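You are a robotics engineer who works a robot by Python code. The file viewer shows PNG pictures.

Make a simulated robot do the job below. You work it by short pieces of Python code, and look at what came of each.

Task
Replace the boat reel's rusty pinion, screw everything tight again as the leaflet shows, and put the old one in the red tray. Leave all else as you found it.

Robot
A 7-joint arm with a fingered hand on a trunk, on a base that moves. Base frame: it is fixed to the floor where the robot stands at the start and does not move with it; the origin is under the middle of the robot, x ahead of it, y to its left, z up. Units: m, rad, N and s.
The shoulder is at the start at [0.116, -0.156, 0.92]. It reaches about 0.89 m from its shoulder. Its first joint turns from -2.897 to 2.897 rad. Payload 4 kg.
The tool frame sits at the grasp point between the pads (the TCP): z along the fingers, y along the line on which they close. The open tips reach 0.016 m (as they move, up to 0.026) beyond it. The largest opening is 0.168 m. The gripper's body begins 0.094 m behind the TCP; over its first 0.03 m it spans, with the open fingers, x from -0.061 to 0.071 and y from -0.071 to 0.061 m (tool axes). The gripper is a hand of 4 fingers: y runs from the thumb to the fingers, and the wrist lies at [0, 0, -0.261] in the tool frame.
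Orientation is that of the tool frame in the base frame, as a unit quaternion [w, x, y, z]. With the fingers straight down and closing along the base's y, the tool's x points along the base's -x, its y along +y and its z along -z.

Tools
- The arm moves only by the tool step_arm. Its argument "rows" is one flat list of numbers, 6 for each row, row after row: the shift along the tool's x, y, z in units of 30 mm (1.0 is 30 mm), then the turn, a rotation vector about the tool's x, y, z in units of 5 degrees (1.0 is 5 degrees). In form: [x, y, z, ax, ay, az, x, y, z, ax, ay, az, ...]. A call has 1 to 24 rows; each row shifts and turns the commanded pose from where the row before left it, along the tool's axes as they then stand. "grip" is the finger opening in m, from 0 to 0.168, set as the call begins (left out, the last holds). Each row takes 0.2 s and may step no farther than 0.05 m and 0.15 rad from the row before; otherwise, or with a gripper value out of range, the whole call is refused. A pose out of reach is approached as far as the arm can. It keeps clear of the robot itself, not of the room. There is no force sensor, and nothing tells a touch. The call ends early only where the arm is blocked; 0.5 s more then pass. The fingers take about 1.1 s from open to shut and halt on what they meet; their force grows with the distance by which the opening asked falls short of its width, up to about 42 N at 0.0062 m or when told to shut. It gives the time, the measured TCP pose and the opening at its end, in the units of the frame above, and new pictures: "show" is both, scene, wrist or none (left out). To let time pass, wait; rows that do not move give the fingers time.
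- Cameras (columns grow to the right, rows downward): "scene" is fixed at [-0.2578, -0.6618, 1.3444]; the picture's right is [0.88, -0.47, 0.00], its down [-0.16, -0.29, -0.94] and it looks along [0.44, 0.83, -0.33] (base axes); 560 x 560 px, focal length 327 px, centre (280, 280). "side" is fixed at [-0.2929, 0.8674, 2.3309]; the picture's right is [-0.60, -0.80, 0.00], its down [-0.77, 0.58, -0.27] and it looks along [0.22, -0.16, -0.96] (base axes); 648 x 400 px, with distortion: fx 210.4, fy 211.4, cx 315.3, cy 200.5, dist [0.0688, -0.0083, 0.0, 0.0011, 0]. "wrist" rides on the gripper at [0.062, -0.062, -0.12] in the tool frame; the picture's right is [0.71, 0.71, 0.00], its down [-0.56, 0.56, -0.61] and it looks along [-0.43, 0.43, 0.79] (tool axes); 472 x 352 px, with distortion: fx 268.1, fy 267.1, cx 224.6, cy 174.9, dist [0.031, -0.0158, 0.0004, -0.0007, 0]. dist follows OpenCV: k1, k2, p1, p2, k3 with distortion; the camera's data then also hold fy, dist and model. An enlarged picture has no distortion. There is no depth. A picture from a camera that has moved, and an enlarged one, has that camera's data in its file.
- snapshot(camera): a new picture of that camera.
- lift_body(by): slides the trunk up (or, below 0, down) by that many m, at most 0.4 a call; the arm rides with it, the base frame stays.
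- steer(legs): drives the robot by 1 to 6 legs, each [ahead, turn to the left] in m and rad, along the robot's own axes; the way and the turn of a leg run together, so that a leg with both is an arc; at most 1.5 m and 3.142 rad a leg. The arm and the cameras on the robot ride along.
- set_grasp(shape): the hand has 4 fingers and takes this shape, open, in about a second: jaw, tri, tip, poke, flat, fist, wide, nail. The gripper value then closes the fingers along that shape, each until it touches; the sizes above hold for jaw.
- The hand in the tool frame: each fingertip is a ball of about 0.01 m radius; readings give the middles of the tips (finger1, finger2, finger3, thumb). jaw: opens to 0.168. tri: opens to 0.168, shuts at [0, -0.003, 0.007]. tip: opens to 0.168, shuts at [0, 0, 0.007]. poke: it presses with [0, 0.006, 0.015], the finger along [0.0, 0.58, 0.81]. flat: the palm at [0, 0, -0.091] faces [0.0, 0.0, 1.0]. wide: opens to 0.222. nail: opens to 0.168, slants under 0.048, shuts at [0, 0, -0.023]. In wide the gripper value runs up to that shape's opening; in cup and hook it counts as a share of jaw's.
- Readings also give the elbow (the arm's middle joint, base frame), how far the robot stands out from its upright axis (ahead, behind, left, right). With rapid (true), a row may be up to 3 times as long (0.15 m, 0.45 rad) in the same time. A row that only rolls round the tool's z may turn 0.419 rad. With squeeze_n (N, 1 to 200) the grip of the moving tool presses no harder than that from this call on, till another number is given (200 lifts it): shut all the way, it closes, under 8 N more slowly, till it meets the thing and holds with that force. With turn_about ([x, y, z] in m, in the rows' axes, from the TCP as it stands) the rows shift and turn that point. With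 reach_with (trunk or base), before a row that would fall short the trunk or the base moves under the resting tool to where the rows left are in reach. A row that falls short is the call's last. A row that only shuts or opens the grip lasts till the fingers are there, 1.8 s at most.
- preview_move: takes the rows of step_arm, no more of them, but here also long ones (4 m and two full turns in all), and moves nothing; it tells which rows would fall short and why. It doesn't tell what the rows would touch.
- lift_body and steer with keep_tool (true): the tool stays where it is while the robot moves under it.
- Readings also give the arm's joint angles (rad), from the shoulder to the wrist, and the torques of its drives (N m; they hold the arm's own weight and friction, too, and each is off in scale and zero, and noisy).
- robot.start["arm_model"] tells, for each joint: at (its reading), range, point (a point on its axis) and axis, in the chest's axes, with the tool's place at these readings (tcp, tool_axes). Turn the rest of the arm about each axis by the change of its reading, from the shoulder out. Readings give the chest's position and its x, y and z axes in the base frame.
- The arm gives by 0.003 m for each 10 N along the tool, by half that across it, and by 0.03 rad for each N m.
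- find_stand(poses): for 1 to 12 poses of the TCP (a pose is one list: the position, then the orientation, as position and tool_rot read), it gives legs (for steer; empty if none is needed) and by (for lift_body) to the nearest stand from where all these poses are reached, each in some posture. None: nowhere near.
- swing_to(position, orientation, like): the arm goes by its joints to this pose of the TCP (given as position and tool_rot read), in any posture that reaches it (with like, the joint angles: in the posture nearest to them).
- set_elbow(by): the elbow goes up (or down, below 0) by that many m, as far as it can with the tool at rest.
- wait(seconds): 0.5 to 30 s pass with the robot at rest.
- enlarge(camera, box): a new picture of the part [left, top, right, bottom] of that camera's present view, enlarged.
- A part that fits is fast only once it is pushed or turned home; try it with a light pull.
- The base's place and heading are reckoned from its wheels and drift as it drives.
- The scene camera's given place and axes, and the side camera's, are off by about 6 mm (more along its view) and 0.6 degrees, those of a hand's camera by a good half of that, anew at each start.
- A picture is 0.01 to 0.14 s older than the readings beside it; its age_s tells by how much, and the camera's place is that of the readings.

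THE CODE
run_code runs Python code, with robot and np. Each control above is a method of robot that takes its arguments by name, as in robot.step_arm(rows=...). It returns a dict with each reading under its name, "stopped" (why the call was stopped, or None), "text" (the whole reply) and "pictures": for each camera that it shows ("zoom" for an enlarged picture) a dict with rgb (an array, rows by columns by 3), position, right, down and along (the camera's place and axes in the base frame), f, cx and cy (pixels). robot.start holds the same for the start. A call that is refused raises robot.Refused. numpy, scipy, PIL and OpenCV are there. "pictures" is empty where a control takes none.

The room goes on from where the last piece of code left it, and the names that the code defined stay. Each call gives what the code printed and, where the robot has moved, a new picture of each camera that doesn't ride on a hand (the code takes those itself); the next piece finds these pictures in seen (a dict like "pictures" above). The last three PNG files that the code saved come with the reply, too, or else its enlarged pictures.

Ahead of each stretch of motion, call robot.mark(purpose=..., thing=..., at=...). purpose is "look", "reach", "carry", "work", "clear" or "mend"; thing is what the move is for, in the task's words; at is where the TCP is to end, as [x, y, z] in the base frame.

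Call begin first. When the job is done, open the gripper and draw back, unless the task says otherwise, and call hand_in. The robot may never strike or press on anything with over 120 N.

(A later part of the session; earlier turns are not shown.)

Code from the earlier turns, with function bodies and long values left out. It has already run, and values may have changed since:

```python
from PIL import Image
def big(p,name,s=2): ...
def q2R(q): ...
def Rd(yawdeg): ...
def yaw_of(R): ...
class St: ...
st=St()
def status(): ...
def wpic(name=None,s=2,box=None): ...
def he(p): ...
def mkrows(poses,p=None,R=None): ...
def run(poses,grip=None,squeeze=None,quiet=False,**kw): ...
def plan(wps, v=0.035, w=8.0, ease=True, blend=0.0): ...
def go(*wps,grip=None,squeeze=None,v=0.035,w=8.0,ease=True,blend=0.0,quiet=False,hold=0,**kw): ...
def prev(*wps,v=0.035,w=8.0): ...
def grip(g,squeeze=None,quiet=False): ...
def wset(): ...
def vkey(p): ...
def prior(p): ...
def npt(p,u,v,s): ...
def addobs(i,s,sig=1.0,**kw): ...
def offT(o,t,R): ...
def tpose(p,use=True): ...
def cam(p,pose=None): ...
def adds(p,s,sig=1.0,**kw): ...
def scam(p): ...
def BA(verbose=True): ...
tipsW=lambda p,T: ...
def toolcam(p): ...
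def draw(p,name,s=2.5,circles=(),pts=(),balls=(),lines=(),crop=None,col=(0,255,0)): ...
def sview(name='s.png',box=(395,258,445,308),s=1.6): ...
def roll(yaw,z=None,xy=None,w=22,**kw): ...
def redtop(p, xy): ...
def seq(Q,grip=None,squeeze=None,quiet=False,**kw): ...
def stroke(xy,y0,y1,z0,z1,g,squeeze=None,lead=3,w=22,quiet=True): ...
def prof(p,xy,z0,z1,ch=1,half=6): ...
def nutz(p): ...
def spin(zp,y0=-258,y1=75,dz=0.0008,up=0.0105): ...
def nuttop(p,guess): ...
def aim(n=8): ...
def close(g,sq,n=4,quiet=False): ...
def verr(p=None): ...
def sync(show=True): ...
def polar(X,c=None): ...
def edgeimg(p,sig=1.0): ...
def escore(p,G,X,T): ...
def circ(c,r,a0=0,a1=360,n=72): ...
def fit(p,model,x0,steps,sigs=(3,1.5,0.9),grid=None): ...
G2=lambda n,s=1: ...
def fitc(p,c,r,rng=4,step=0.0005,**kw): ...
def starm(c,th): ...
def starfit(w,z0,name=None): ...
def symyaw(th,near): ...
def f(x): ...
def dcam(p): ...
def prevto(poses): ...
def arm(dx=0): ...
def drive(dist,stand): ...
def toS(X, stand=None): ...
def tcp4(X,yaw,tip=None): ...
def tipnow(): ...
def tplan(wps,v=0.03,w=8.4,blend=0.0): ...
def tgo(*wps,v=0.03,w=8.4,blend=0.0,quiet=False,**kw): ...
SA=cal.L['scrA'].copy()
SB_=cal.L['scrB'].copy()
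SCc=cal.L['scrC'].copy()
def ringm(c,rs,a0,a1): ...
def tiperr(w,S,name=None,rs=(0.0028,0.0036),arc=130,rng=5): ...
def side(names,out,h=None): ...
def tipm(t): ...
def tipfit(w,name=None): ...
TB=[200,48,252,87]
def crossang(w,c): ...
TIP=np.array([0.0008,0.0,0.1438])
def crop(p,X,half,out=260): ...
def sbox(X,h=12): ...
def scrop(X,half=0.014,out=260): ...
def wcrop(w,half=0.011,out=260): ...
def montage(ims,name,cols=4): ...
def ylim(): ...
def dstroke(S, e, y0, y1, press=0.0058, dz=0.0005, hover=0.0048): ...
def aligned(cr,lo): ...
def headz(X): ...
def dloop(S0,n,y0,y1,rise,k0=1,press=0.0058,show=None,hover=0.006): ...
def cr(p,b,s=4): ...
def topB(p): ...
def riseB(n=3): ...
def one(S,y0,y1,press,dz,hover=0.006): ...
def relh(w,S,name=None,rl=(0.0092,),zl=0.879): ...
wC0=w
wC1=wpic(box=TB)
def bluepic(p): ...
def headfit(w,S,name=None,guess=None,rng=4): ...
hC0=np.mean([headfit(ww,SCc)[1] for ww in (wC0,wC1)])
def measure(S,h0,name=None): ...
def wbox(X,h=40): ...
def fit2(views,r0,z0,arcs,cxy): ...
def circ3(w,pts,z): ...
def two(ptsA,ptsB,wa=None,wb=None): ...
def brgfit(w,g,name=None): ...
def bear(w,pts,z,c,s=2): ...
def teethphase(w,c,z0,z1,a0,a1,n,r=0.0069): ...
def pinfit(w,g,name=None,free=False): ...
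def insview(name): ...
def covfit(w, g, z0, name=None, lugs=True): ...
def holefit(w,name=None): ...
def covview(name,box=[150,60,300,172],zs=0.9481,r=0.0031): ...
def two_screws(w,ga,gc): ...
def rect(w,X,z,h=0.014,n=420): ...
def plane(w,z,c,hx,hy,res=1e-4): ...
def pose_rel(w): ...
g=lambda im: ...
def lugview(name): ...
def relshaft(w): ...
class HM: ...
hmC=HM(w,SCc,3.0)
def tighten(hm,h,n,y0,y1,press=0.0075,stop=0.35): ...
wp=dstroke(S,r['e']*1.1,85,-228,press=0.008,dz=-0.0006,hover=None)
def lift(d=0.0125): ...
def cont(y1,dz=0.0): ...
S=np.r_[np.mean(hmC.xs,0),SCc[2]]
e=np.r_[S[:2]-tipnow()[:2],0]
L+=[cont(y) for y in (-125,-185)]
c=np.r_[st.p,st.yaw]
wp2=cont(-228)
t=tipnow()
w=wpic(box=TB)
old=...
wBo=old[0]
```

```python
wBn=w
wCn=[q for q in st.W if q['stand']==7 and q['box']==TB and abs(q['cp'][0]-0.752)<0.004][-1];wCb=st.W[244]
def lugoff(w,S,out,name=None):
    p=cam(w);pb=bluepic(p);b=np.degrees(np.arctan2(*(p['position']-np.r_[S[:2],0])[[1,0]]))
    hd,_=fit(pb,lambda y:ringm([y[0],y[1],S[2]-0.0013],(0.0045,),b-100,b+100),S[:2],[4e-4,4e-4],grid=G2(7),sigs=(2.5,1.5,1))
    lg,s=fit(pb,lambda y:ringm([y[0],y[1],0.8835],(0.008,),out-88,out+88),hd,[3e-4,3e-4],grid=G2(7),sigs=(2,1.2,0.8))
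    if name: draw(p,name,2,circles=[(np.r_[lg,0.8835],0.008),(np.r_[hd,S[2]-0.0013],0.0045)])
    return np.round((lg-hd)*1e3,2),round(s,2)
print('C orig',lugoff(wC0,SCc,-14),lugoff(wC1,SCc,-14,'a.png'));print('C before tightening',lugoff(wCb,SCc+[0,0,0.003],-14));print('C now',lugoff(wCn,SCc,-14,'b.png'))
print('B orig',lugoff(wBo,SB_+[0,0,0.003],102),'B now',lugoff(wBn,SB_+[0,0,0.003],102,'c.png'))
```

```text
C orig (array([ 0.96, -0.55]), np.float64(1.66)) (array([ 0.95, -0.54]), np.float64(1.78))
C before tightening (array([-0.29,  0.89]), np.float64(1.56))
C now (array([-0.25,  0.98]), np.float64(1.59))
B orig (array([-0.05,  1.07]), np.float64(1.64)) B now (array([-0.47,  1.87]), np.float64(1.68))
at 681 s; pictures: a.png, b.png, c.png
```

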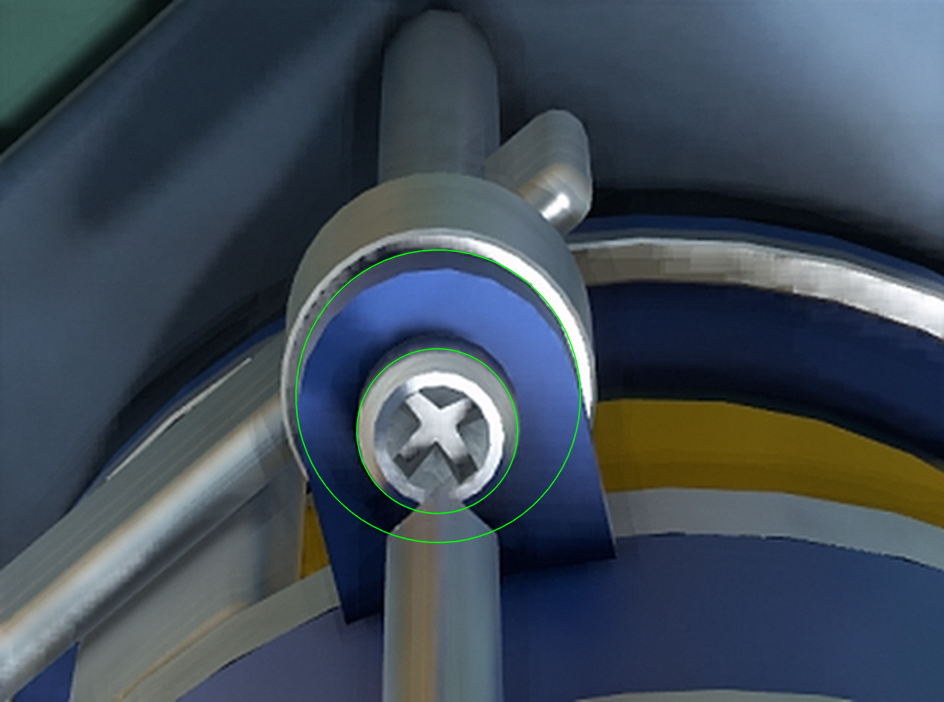

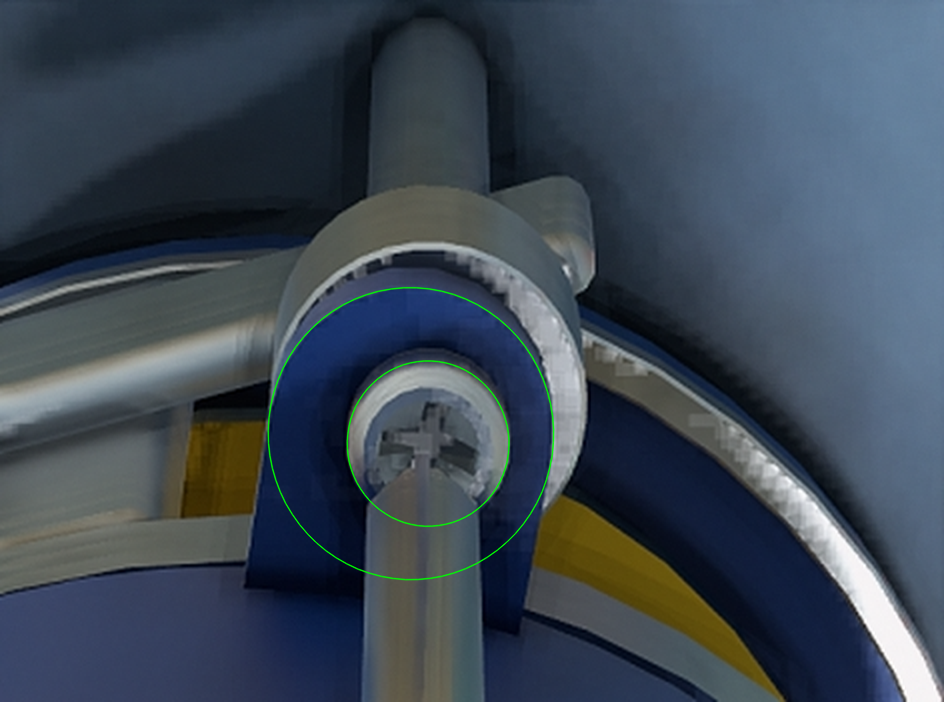

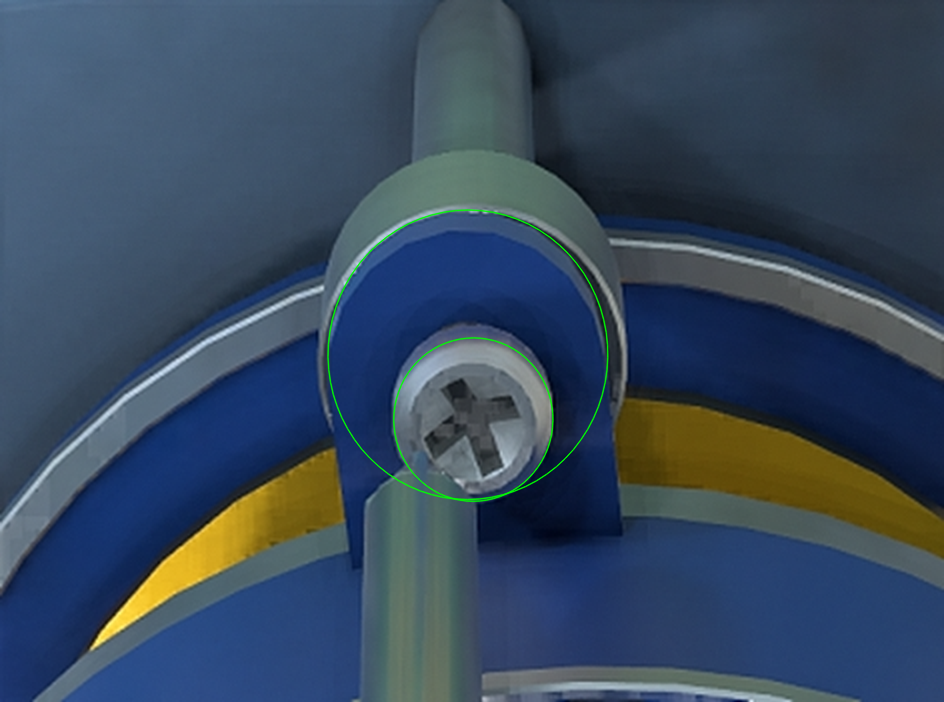

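```python
TIP[:]=[0.0,-0.0008,0.1430]
hmB=HM(wBn,SB_,3.0);XB=[hmB.ref['x']]
robot.mark(purpose='work',thing='second cover screw (screw tight)',at=[0.680,0.164,1.025])
def aimhead(w,S,g):
    p=cam(w);pb=bluepic(p);t,R=tpose(w);b=np.degrees(np.arctan2(*(p['position']-np.r_[S[:2],0])[[1,0]]))
    x,s=fit(pb,lambda y:ringm([y[0],y[1],S[2]-0.0013],(0.0045,),b-115,b+115),g,[4e-4,4e-4],grid=G2(6),sigs=(2.5,1.5,1))
    return x,s,np.r_[x,S[2]]-(t+R@TIP)
def tighten2(S0,XS,hs,y0,y1,press=0.0075):
    L=[]
    for h in hs:
        roll(y0,w=23.5,quiet=True);sync(False)
        S=np.r_[np.mean(XS,0),S0[2]+h*1e-3];w=wpic(box=TB);x,s,e=aimhead(w,S,S[:2]);print('h',h,'head',x,'e',np.round(e*1e3,1),'s %.2f'%s)
        assert s>1.15 and np.linalg.norm(x-S[:2])<0.0028 and np.hypot(*e[:2])<0.0055
        XS.append(x);S[:2]=np.mean(XS,0)
        wp=dstroke(S,e*1.1,y0,y1,press=press,dz=-min(0.0006,h*1e-3),hover=0.005);L+=[w,wpic(box=TB)]
    return L
t=tipnow();tgo((XB[0][0],XB[0][1],0.8955,-122),quiet=True)
L=tighten2(SB_,XB,[3.0,2.5],98,-214)
roll(-130,w=23.5,quiet=True);w=wpic(box=TB);r=hmB(w,1.9)
montage([cr(i,(120,120,300,300),2) for i in L+[w]],'a.png',cols=3);status()
```

```text
h 3.0 head [0.6807 0.1651] e [-1.5  1.6 -5.3] s 1.58
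  stroke 98..-214 err [-0.1  0.1  4.1] tau [-3.94, -3.29] 0.02
h 2.5 head [0.6813 0.1638] e [-0.9 -0.2 -4.9] s 1.61
  stroke 98..-214 err [ 1.3 -0.8  5.2] tau [-3.89, -3.06] 0.06
h 1.81 e [ 0.1  0.3 -5.2] scores 1.72 0.982
t700.9 p [0.6806 0.1628 1.0374] err mm [1.5 0.2 0.3] yaw -130.0 rerr deg [-0.05  0.1  -0.05] grip 0.0275 
   q [-0.431, -0.489, -0.099, 2.039, 0.002, 1.206, 1.415] tau [0.58, -0.29, -7.61, -6.72, 0.1, -0.1, 0.02] chest [0.2422, -0.0535, 1.104]
at 701 s; pictures: scene, side, a.png
```

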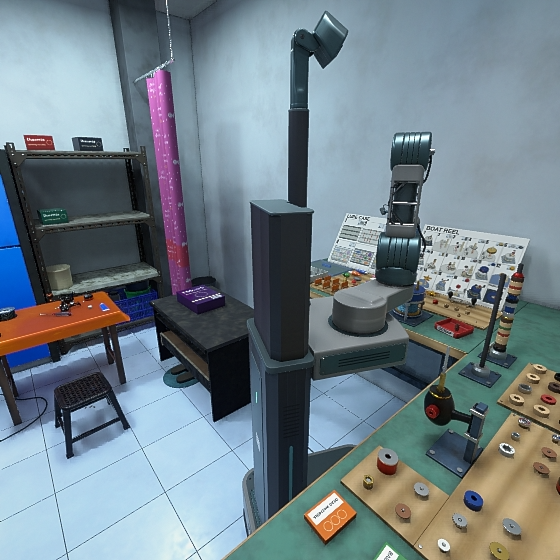

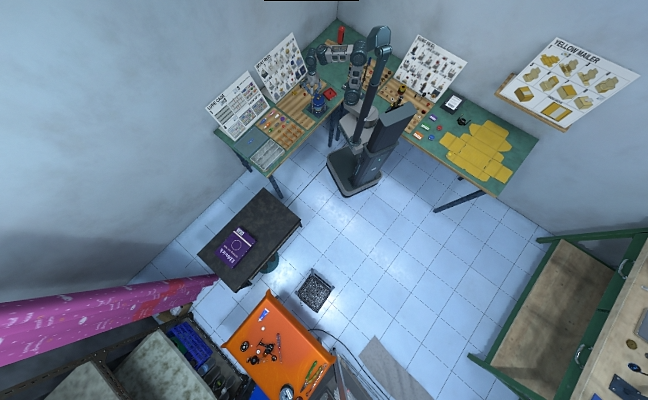

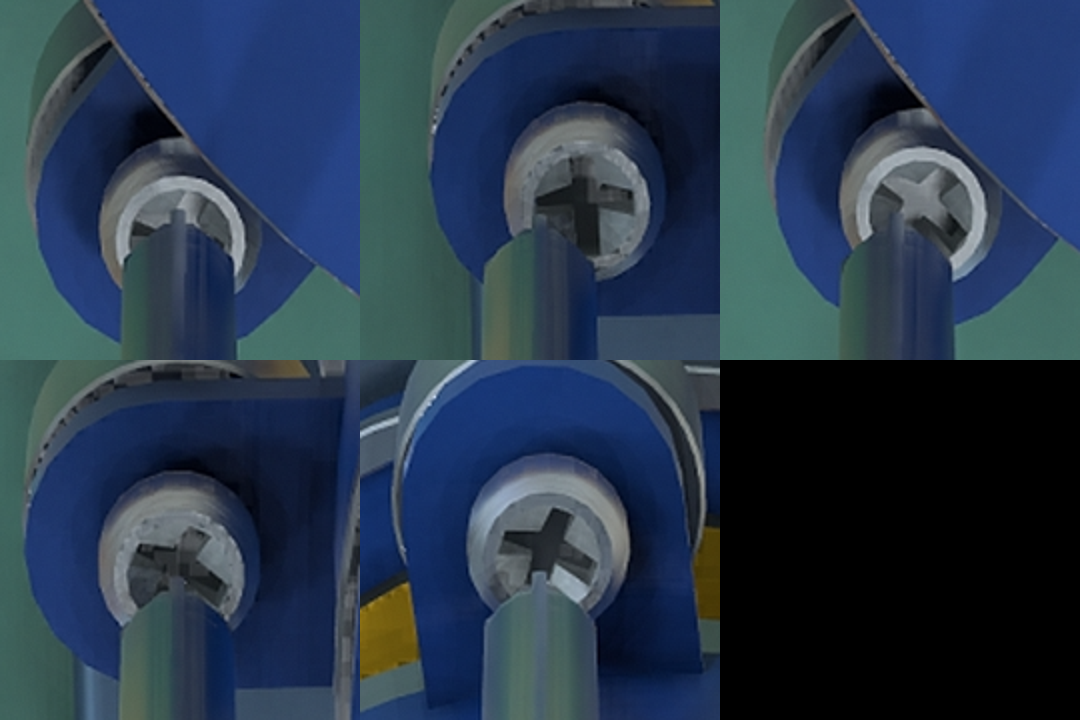

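```python
L=tighten2(SB_,XB,[1.8,1.15],98,-214)
L+=tighten2(SB_,XB,[0.5],98,-214,press=0.0108)
roll(-130,w=23.5,quiet=True);w=wpic(box=TB);r=hmB(w,0.1)
montage([cr(i,(120,120,300,300),2) for i in L+[w]],'a.png',cols=4);status()
```

```text
h 1.8 head [0.6807 0.1641] e [-1.4  1.5 -6. ] s 1.53
  stroke 98..-214 err [0.8 1.8 4.4] tau [-3.94, -3.31] 0.04
h 1.15 head [0.6807 0.165 ] e [-1.3  1.8 -4.8] s 1.47
  stroke 98..-214 err [0.9 1.3 5.8] tau [-5.07, -3.86] 0.0
h 0.5 head [0.6806 0.1651] e [-1.4 -0.1 -6.1] s 1.43
  stroke 98..-214 err [ 1.7 -0.3  7.8] tau [-2.61, -1.96] 0.09
h 0.16 e [ 0.8  0.6 -4.9] scores 1.73 0.975
t728.6 p [0.6812 0.162  1.0354] err mm [ 2.4 -0.8  0.2] yaw -129.8 rerr deg [-0.05  0.1   0.16] grip 0.0281 
   q [-0.375, -0.572, -0.08, 2.026, 0.002, 1.199, 1.442] tau [0.63, 0.08, -8.02, -7.26, -0.04, -0.05, 0.11] chest [0.2427, -0.0536, 1.1045]
at 729 s; pictures: scene, side, a.png
```

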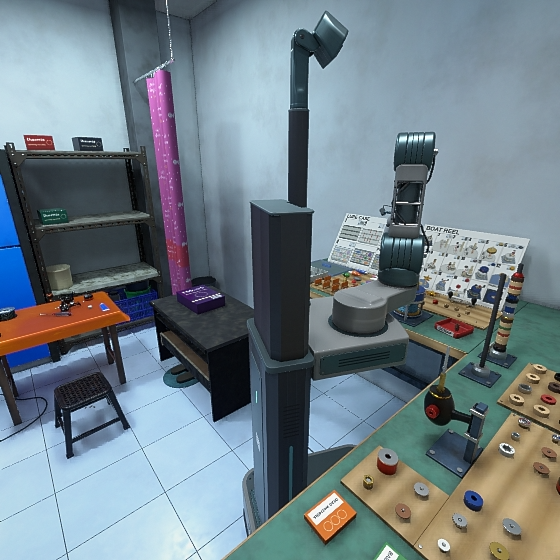

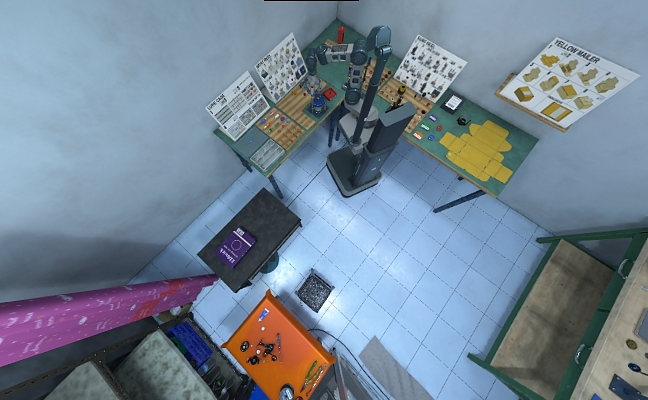

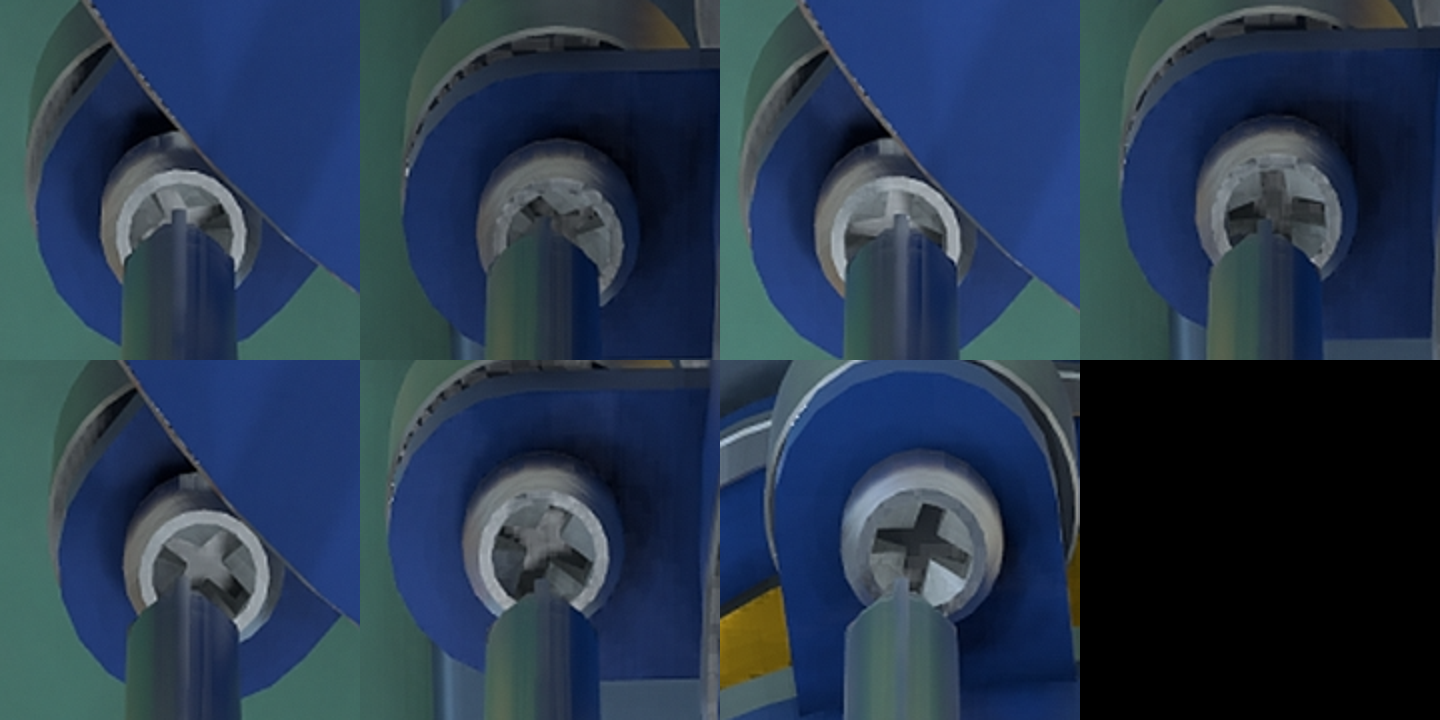

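```python
import inspect
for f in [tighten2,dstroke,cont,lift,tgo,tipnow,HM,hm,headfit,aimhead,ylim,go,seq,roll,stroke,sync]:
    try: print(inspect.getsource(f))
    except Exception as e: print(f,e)
print(status())
```

```text
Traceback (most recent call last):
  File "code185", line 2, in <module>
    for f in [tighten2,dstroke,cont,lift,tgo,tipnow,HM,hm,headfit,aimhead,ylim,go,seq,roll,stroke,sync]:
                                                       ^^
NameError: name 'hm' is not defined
at 729 s; pictures: none, as the robot has not moved
```

```python
import inspect
print(hmB,hmC,XB,SA,SB_,SCc,TB,st.p,st.yaw,ylim());status()
w=wpic('a.png',2,box=TB);w2=wpic('b.png',2)
```

```text
<HM object at 0x7f67b16e6850> <HM object at 0x7f67b1704d70> [array([0.6815, 0.1641]), array([0.6807, 0.1651]), array([0.6813, 0.1638]), array([0.6807, 0.1641]), array([0.6807, 0.165 ]), array([0.6806, 0.1651])] [0.6436 0.0662 0.8872] [0.68   0.1641 0.8872] [0.7528 0.0893 0.8872] [200, 48, 252, 87] [0.6788 0.1628 1.0352] -130.0 (np.float64(-229.98113525032866), np.float64(130.0082474303676))
t728.6 p [0.6812 0.162  1.0354] err mm [ 2.4 -0.8  0.2] yaw -129.8 rerr deg [-0.05  0.1   0.16] grip 0.0281 
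   q [-0.375, -0.572, -0.08, 2.026, 0.002, 1.199, 1.442] tau [0.63, 0.08, -8.02, -7.26, -0.04, -0.05, 0.11] chest [0.2427, -0.0536, 1.1045]
at 729 s; pictures: a.png, b.png
```

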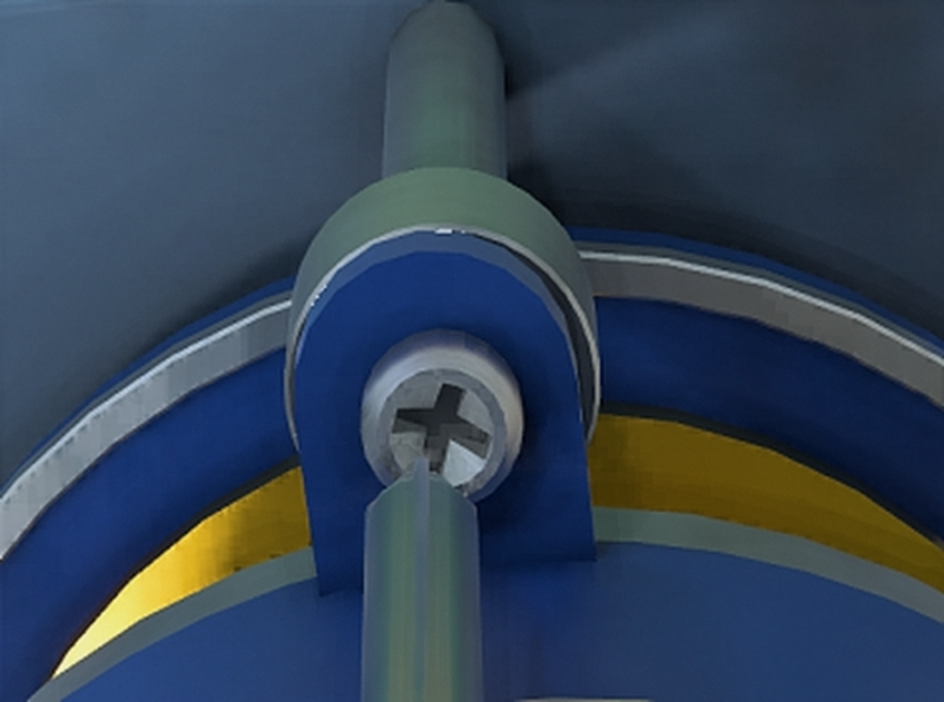

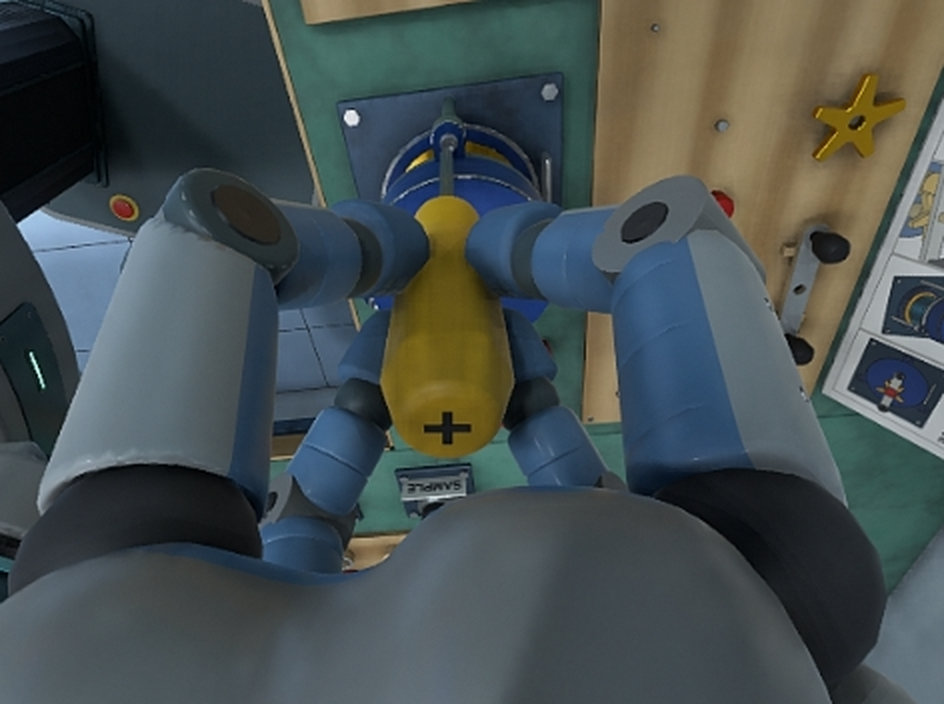

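```python
S=np.r_[np.mean(XB,0),0.8872];wB0=w
x,s,e=aimhead(w,S,S[:2]);print(x,s,e*1e3);r=hmB(w,0.2)
```

```text
[0.6823 0.1649] 1.7350238578159907 [ 0.8193  0.6047 -5.0686]
h 0.16 e [ 0.8  0.6 -4.9] scores 1.73 0.975
at 729 s; pictures: none, as the robot has not moved
```

```python
robot.mark(purpose='work',thing='second cover screw',at=[float(a) for a in tcp4(S,-130)[:3]])
wp=dstroke(S,e*1.1,-132,-210,press=0.011,dz=0.0,hover=0.005)
w1=wpic(box=TB)
def pl(w,S,z=0.8872):
    x,s,e=aimhead(w,S,S[:2]);return plane(w,z-0.0005,x,0.007,0.007,3e-5)
montage([pl(wB0,S),pl(w1,S)],'a.png',2);big(w1,'b.png',2)
```

```text
stroke -132..-210 err [ 1.4 -1.1  6.9] tau [-2.93, -2.04] 0.06
at 732 s; pictures: scene, side, a.png, b.png
```

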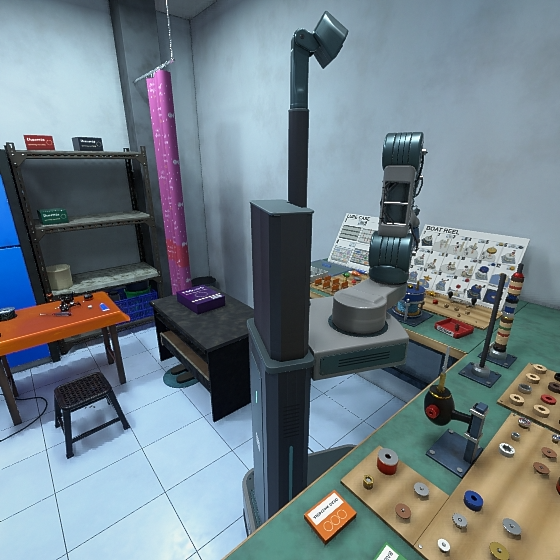

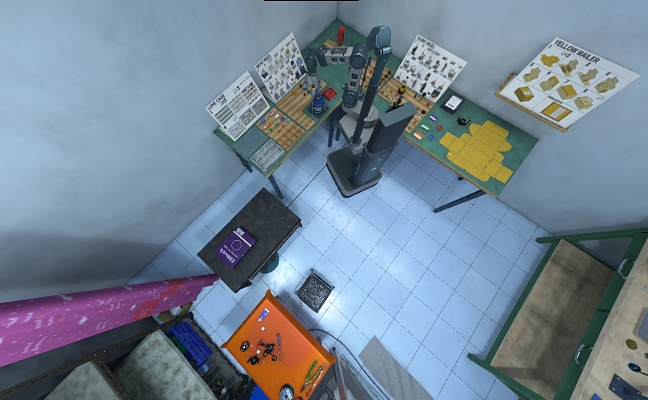

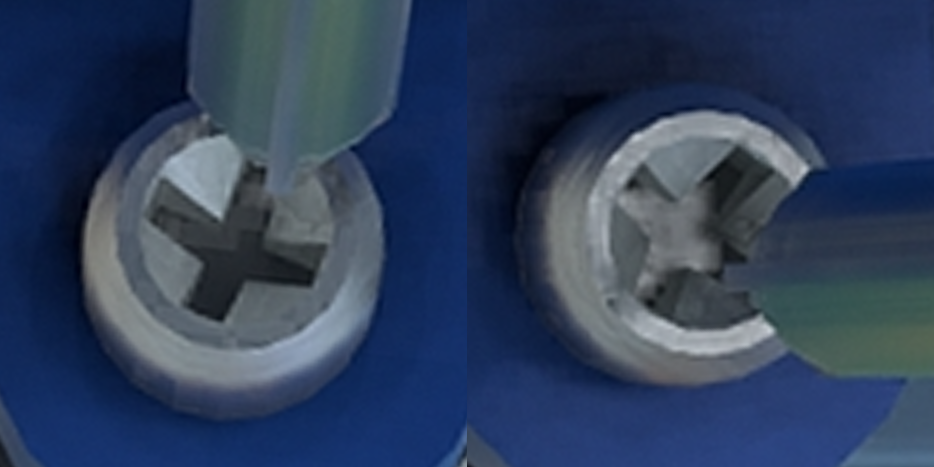

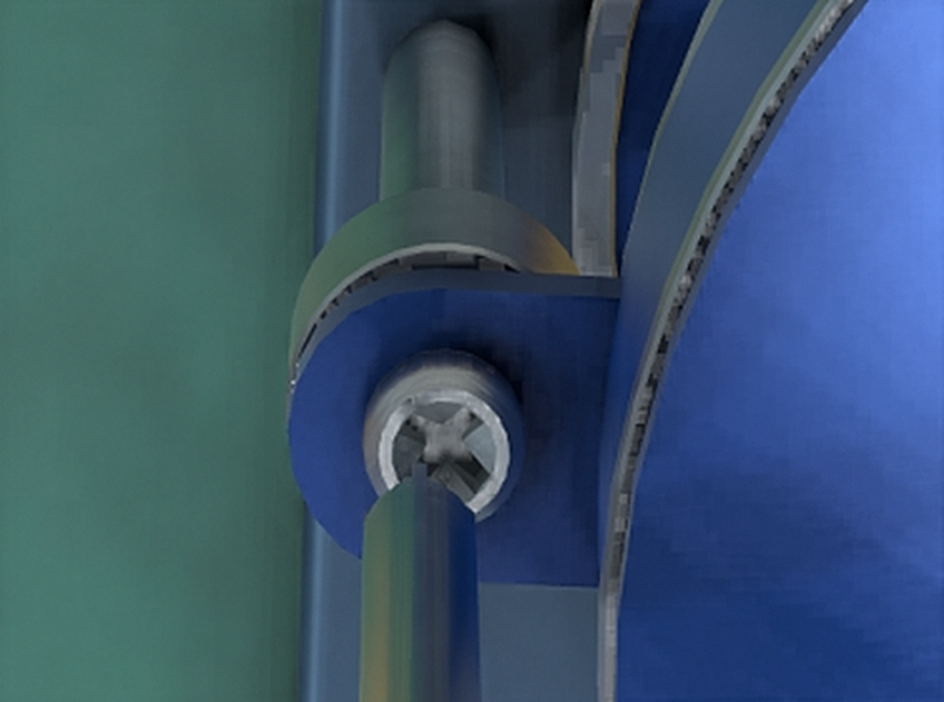

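```python
roll(-128,w=23.5,quiet=True);sync(False)
w2=wpic(box=TB);x,s,e=aimhead(w2,S,S[:2]);print(x,s,e*1e3);r=hmB(w2,0.1)
assert s>1.15 and np.hypot(*e[:2])<0.004
wp=dstroke(S,e*1.1,-130,-210,press=0.012,dz=0.0,hover=0.005)
w3=wpic(box=TB)
montage([pl(wB0,S),pl(w1,S),pl(w2,S),pl(w3,S)],'a.png',2);big(wp,'b.png',2)
```

```text
[0.6809 0.165 ] 1.7394018611826099 [ 1.1409  0.1377 -5.4254]
h 0.13 e [ 1.2  0.1 -5.3] scores 1.73 0.972
  stroke -130..-210 err [0.2 0.2 9.3] tau [-1.42, -1.47] 0.08
at 737 s; pictures: scene, side, a.png, b.png
```

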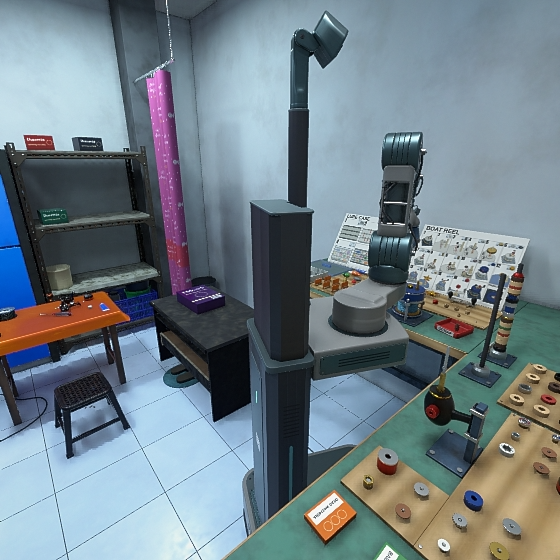

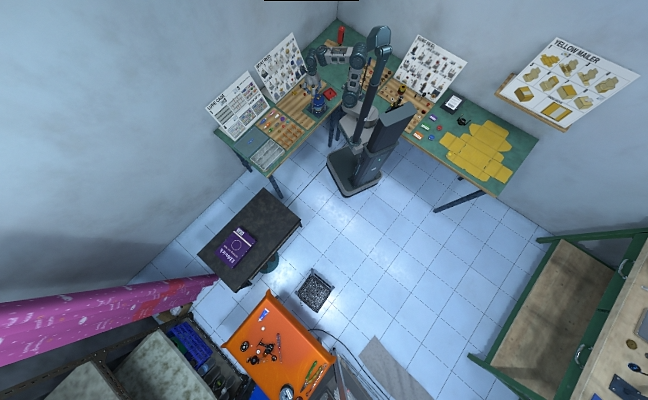

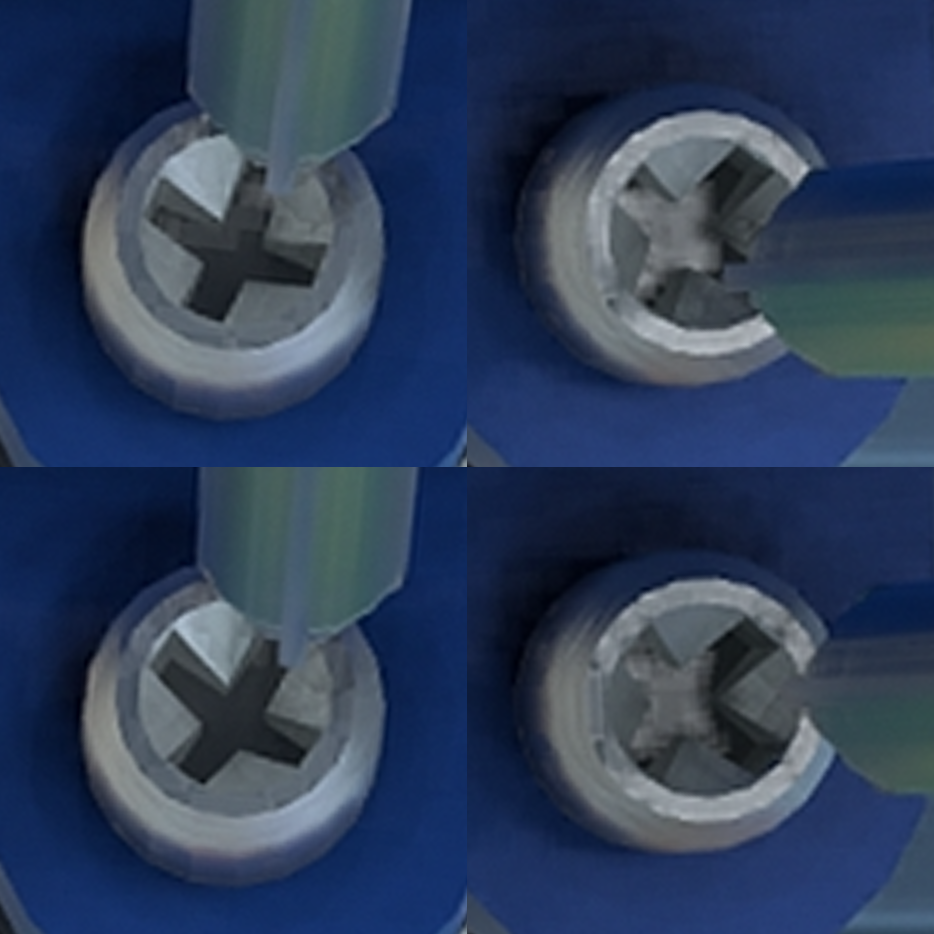

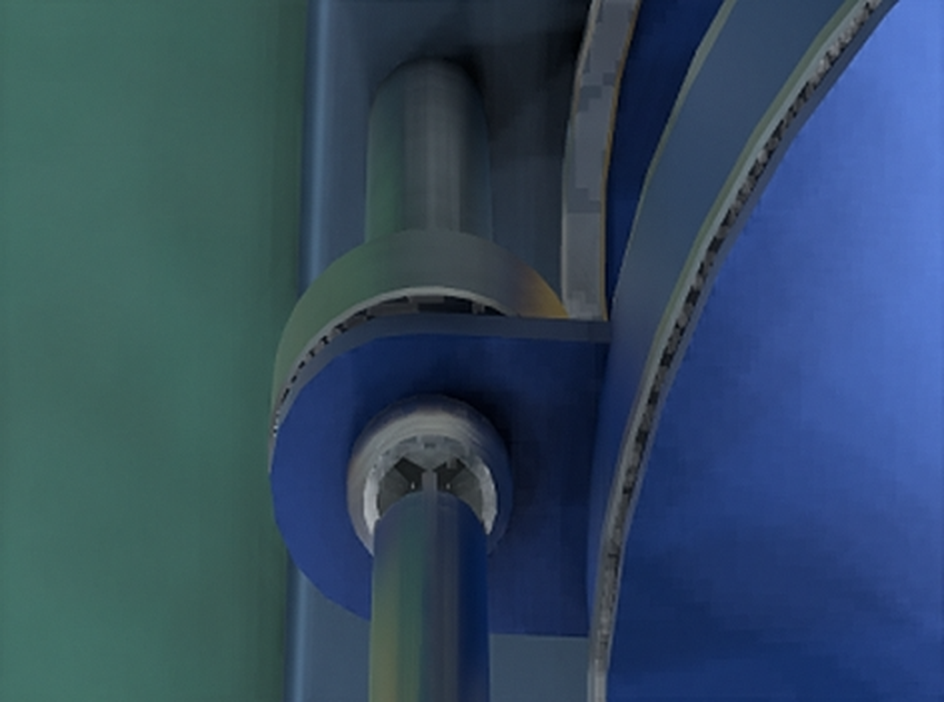

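```python
sync(False)
A0=np.array([SA[0],SA[1],0.8872])
robot.mark(purpose='reach',thing='third cover screw',at=[float(a) for a in tcp4(A0+[0,0,0.010],-7)[:3]])
t=tipnow();print(t)
tgo((t[0]-0.001,t[1]+0.002,0.915,-190),(0.668,0.150,0.926,-160),(0.645,0.085,0.926,-70),(A0[0]-0.001,A0[1]-0.001,0.917,-40),(A0[0]-0.0005,A0[1]-0.0005,0.8975,-7),v=0.02,blend=0.008)
sync(False);print(ylim())
wA=wpic('a.png',2,box=TB)
```

```text
[0.6811 0.1648 0.8922]
t742.7 p [0.6426 0.0667 1.0404] err mm [ 1.2  2.1 -0.1] yaw -7.1 rerr deg [ 0.01  0.23 -0.11] grip 0.0281 
   q [0.054, -1.016, -0.248, 2.176, -0.005, 1.218, -0.682] tau [0.08, -0.28, -6.31, -6.8, 0.1, -0.01, 0.05] chest [0.2426, -0.0526, 1.1045]
(np.float64(-247.01202038030186), np.float64(123.0041237151838))
at 743 s; pictures: scene, side, a.png
```

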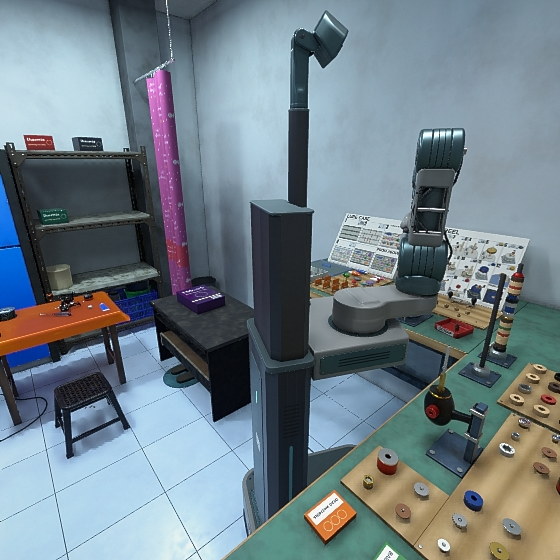

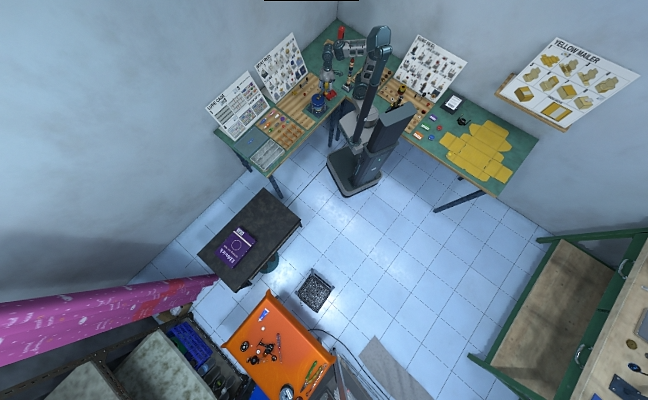

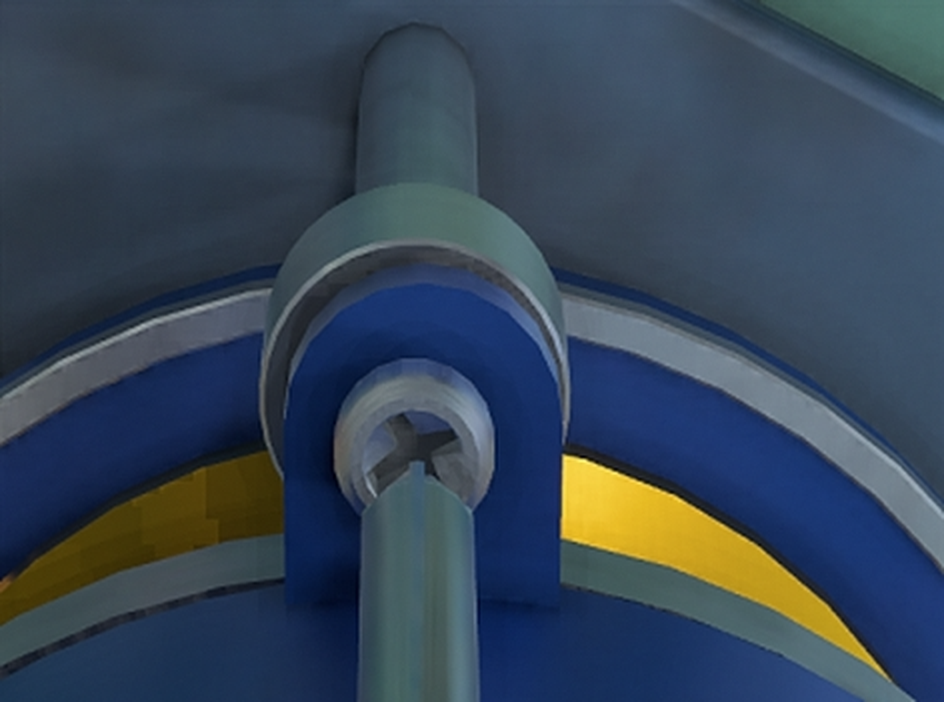

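```python
x,s,e=aimhead(wA,A0+[0,0,0.003],A0[:2]);print(x,s,e*1e3)
XA=[x];hmA=HM(wA,np.r_[x,0.8872],3.0);r=hmA(wA,3.0)
assert s>1.15 and np.linalg.norm(x-A0[:2])<0.003
robot.mark(purpose='work',thing='third cover screw',at=[float(a) for a in tcp4(np.r_[x,0.8872],-7)[:3]])
L=tighten2(A0,XA,[3.0,2.5],95,-220)
montage([np.array(Image.fromarray(p['rgb']).resize((472,351))) for p in L],'a.png',2)
```

```text
[0.6453 0.0677] 1.7623667344157472 [ 1.9046  0.5602 -7.6574]
h 3.00 e [ 1.9  0.6 -7.7] scores 1.68 1.000
h 3.0 head [0.6441 0.0668] e [ 1.1  0.8 -8.7] s 1.17
  stroke 95..-220 err [ 1.1 -0.4  4.4] tau [-0.96, -3.19] 0.04
h 2.5 head [0.6451 0.0661] e [-0.1 -0.3 -5.1] s 1.17
  stroke 95..-220 err [ 1.2 -0.4  4.9] tau [-2.44, -4.47] 0.06
at 759 s; pictures: scene, side, a.png
```

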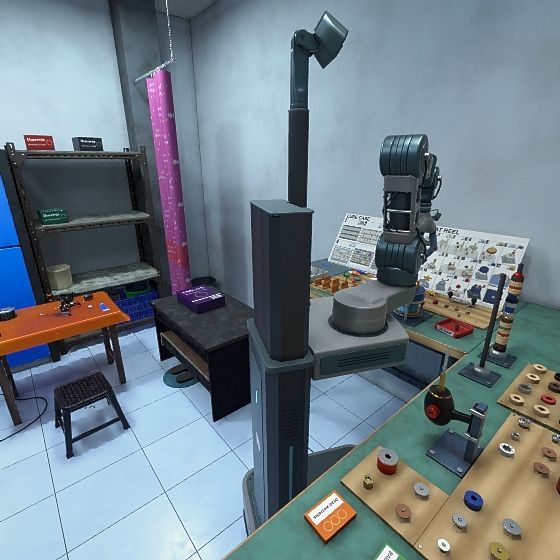

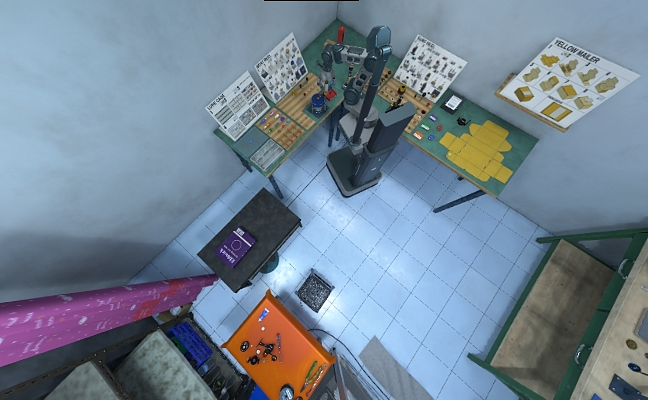

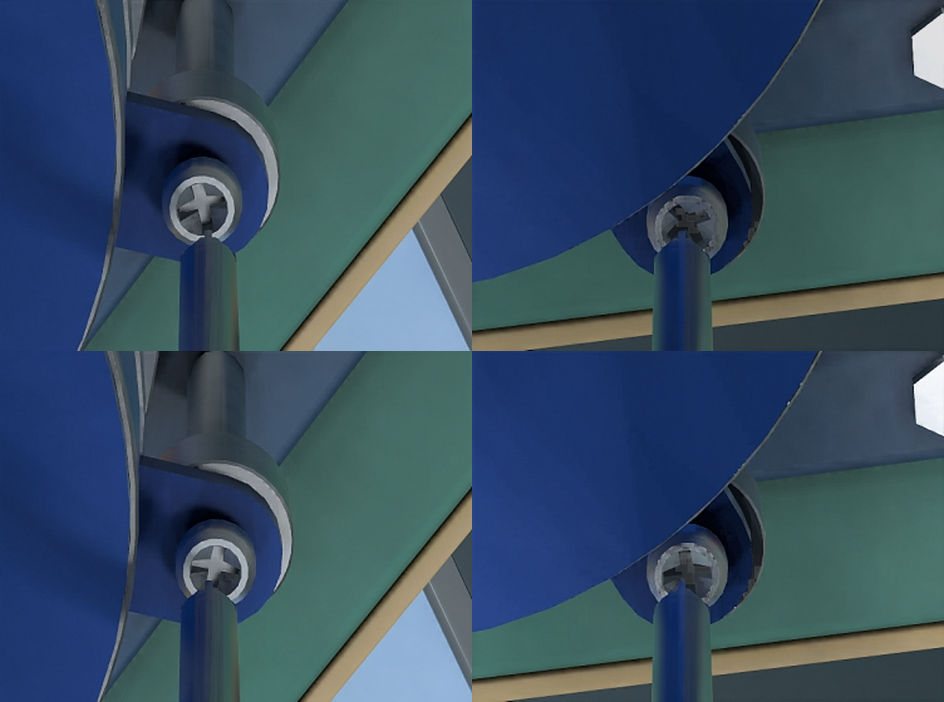

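```python
roll(-7,w=23.5,quiet=True);sync(False)
w=wpic('a.png',2,box=TB);r=hmA(w,1.9)
```

```text
h 1.58 e [ 0.6  1.  -5.3] scores 1.71 0.992
at 762 s; pictures: scene, side, a.png
```

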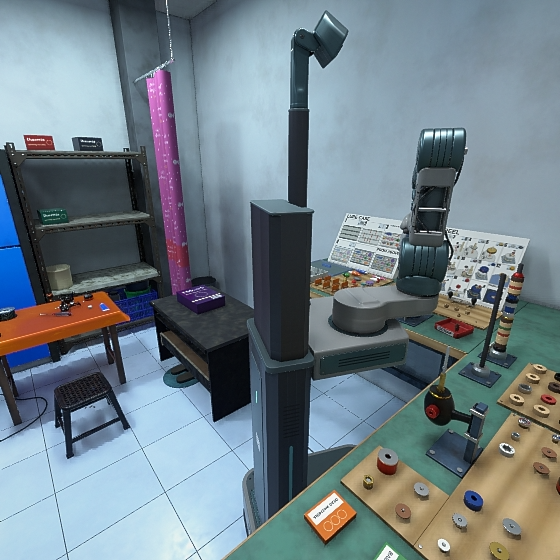

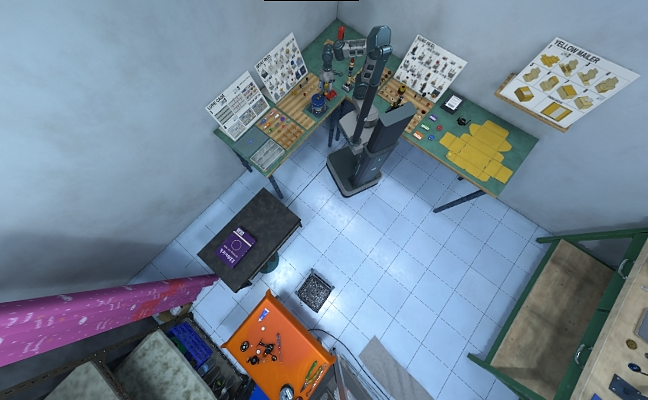

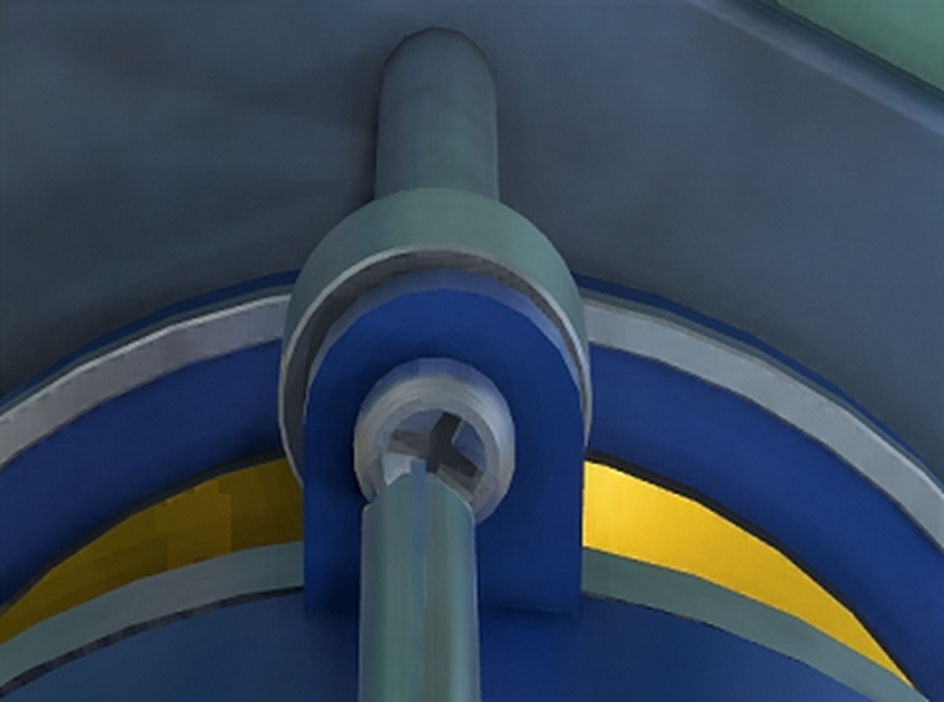

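```python
XA.append(r['x'])
def tighten3(S0,XS,hs,y0,y1,press=0.0075):
    L=[]
    for h in hs:
        roll(y0,w=23.5,quiet=True);sync(False)
        S=np.r_[np.mean(XS,0),S0[2]+h*1e-3];w=wpic(box=TB);x,s,e=aimhead(w,S,S[:2]);print('h',h,'head',x,'e',np.round(e*1e3,1),'s %.2f'%s)
        assert s>0.95 and np.linalg.norm(x-S[:2])<0.0022 and np.hypot(*e[:2])<0.004
        XS.append(x);S[:2]=np.mean(XS,0)
        wp=dstroke(S,e*1.1,y0,y1,press=press,dz=-min(0.0006,h*1e-3),hover=0.005);L+=[w,wpic(box=TB)]
    return L
L=tighten3(A0,XA,[1.6,0.95],95,-220,press=0.008)
montage([np.array(Image.fromarray(p['rgb']).resize((472,351))) for p in L],'a.png',2)
```

```text
h 1.6 head [0.6444 0.0669] e [-0.1  0.7 -6.5] s 1.19
  stroke 95..-220 err [ 0.5 -1.4  6.1] tau [-1.64, -4.03] 0.04
h 0.95 head [0.6461 0.0667] e [-0.3  0.3 -5. ] s 1.20
  stroke 95..-220 err [1.  2.1 5.8] tau [-1.26, -4.3] 0.03
at 778 s; pictures: scene, side, a.png
```

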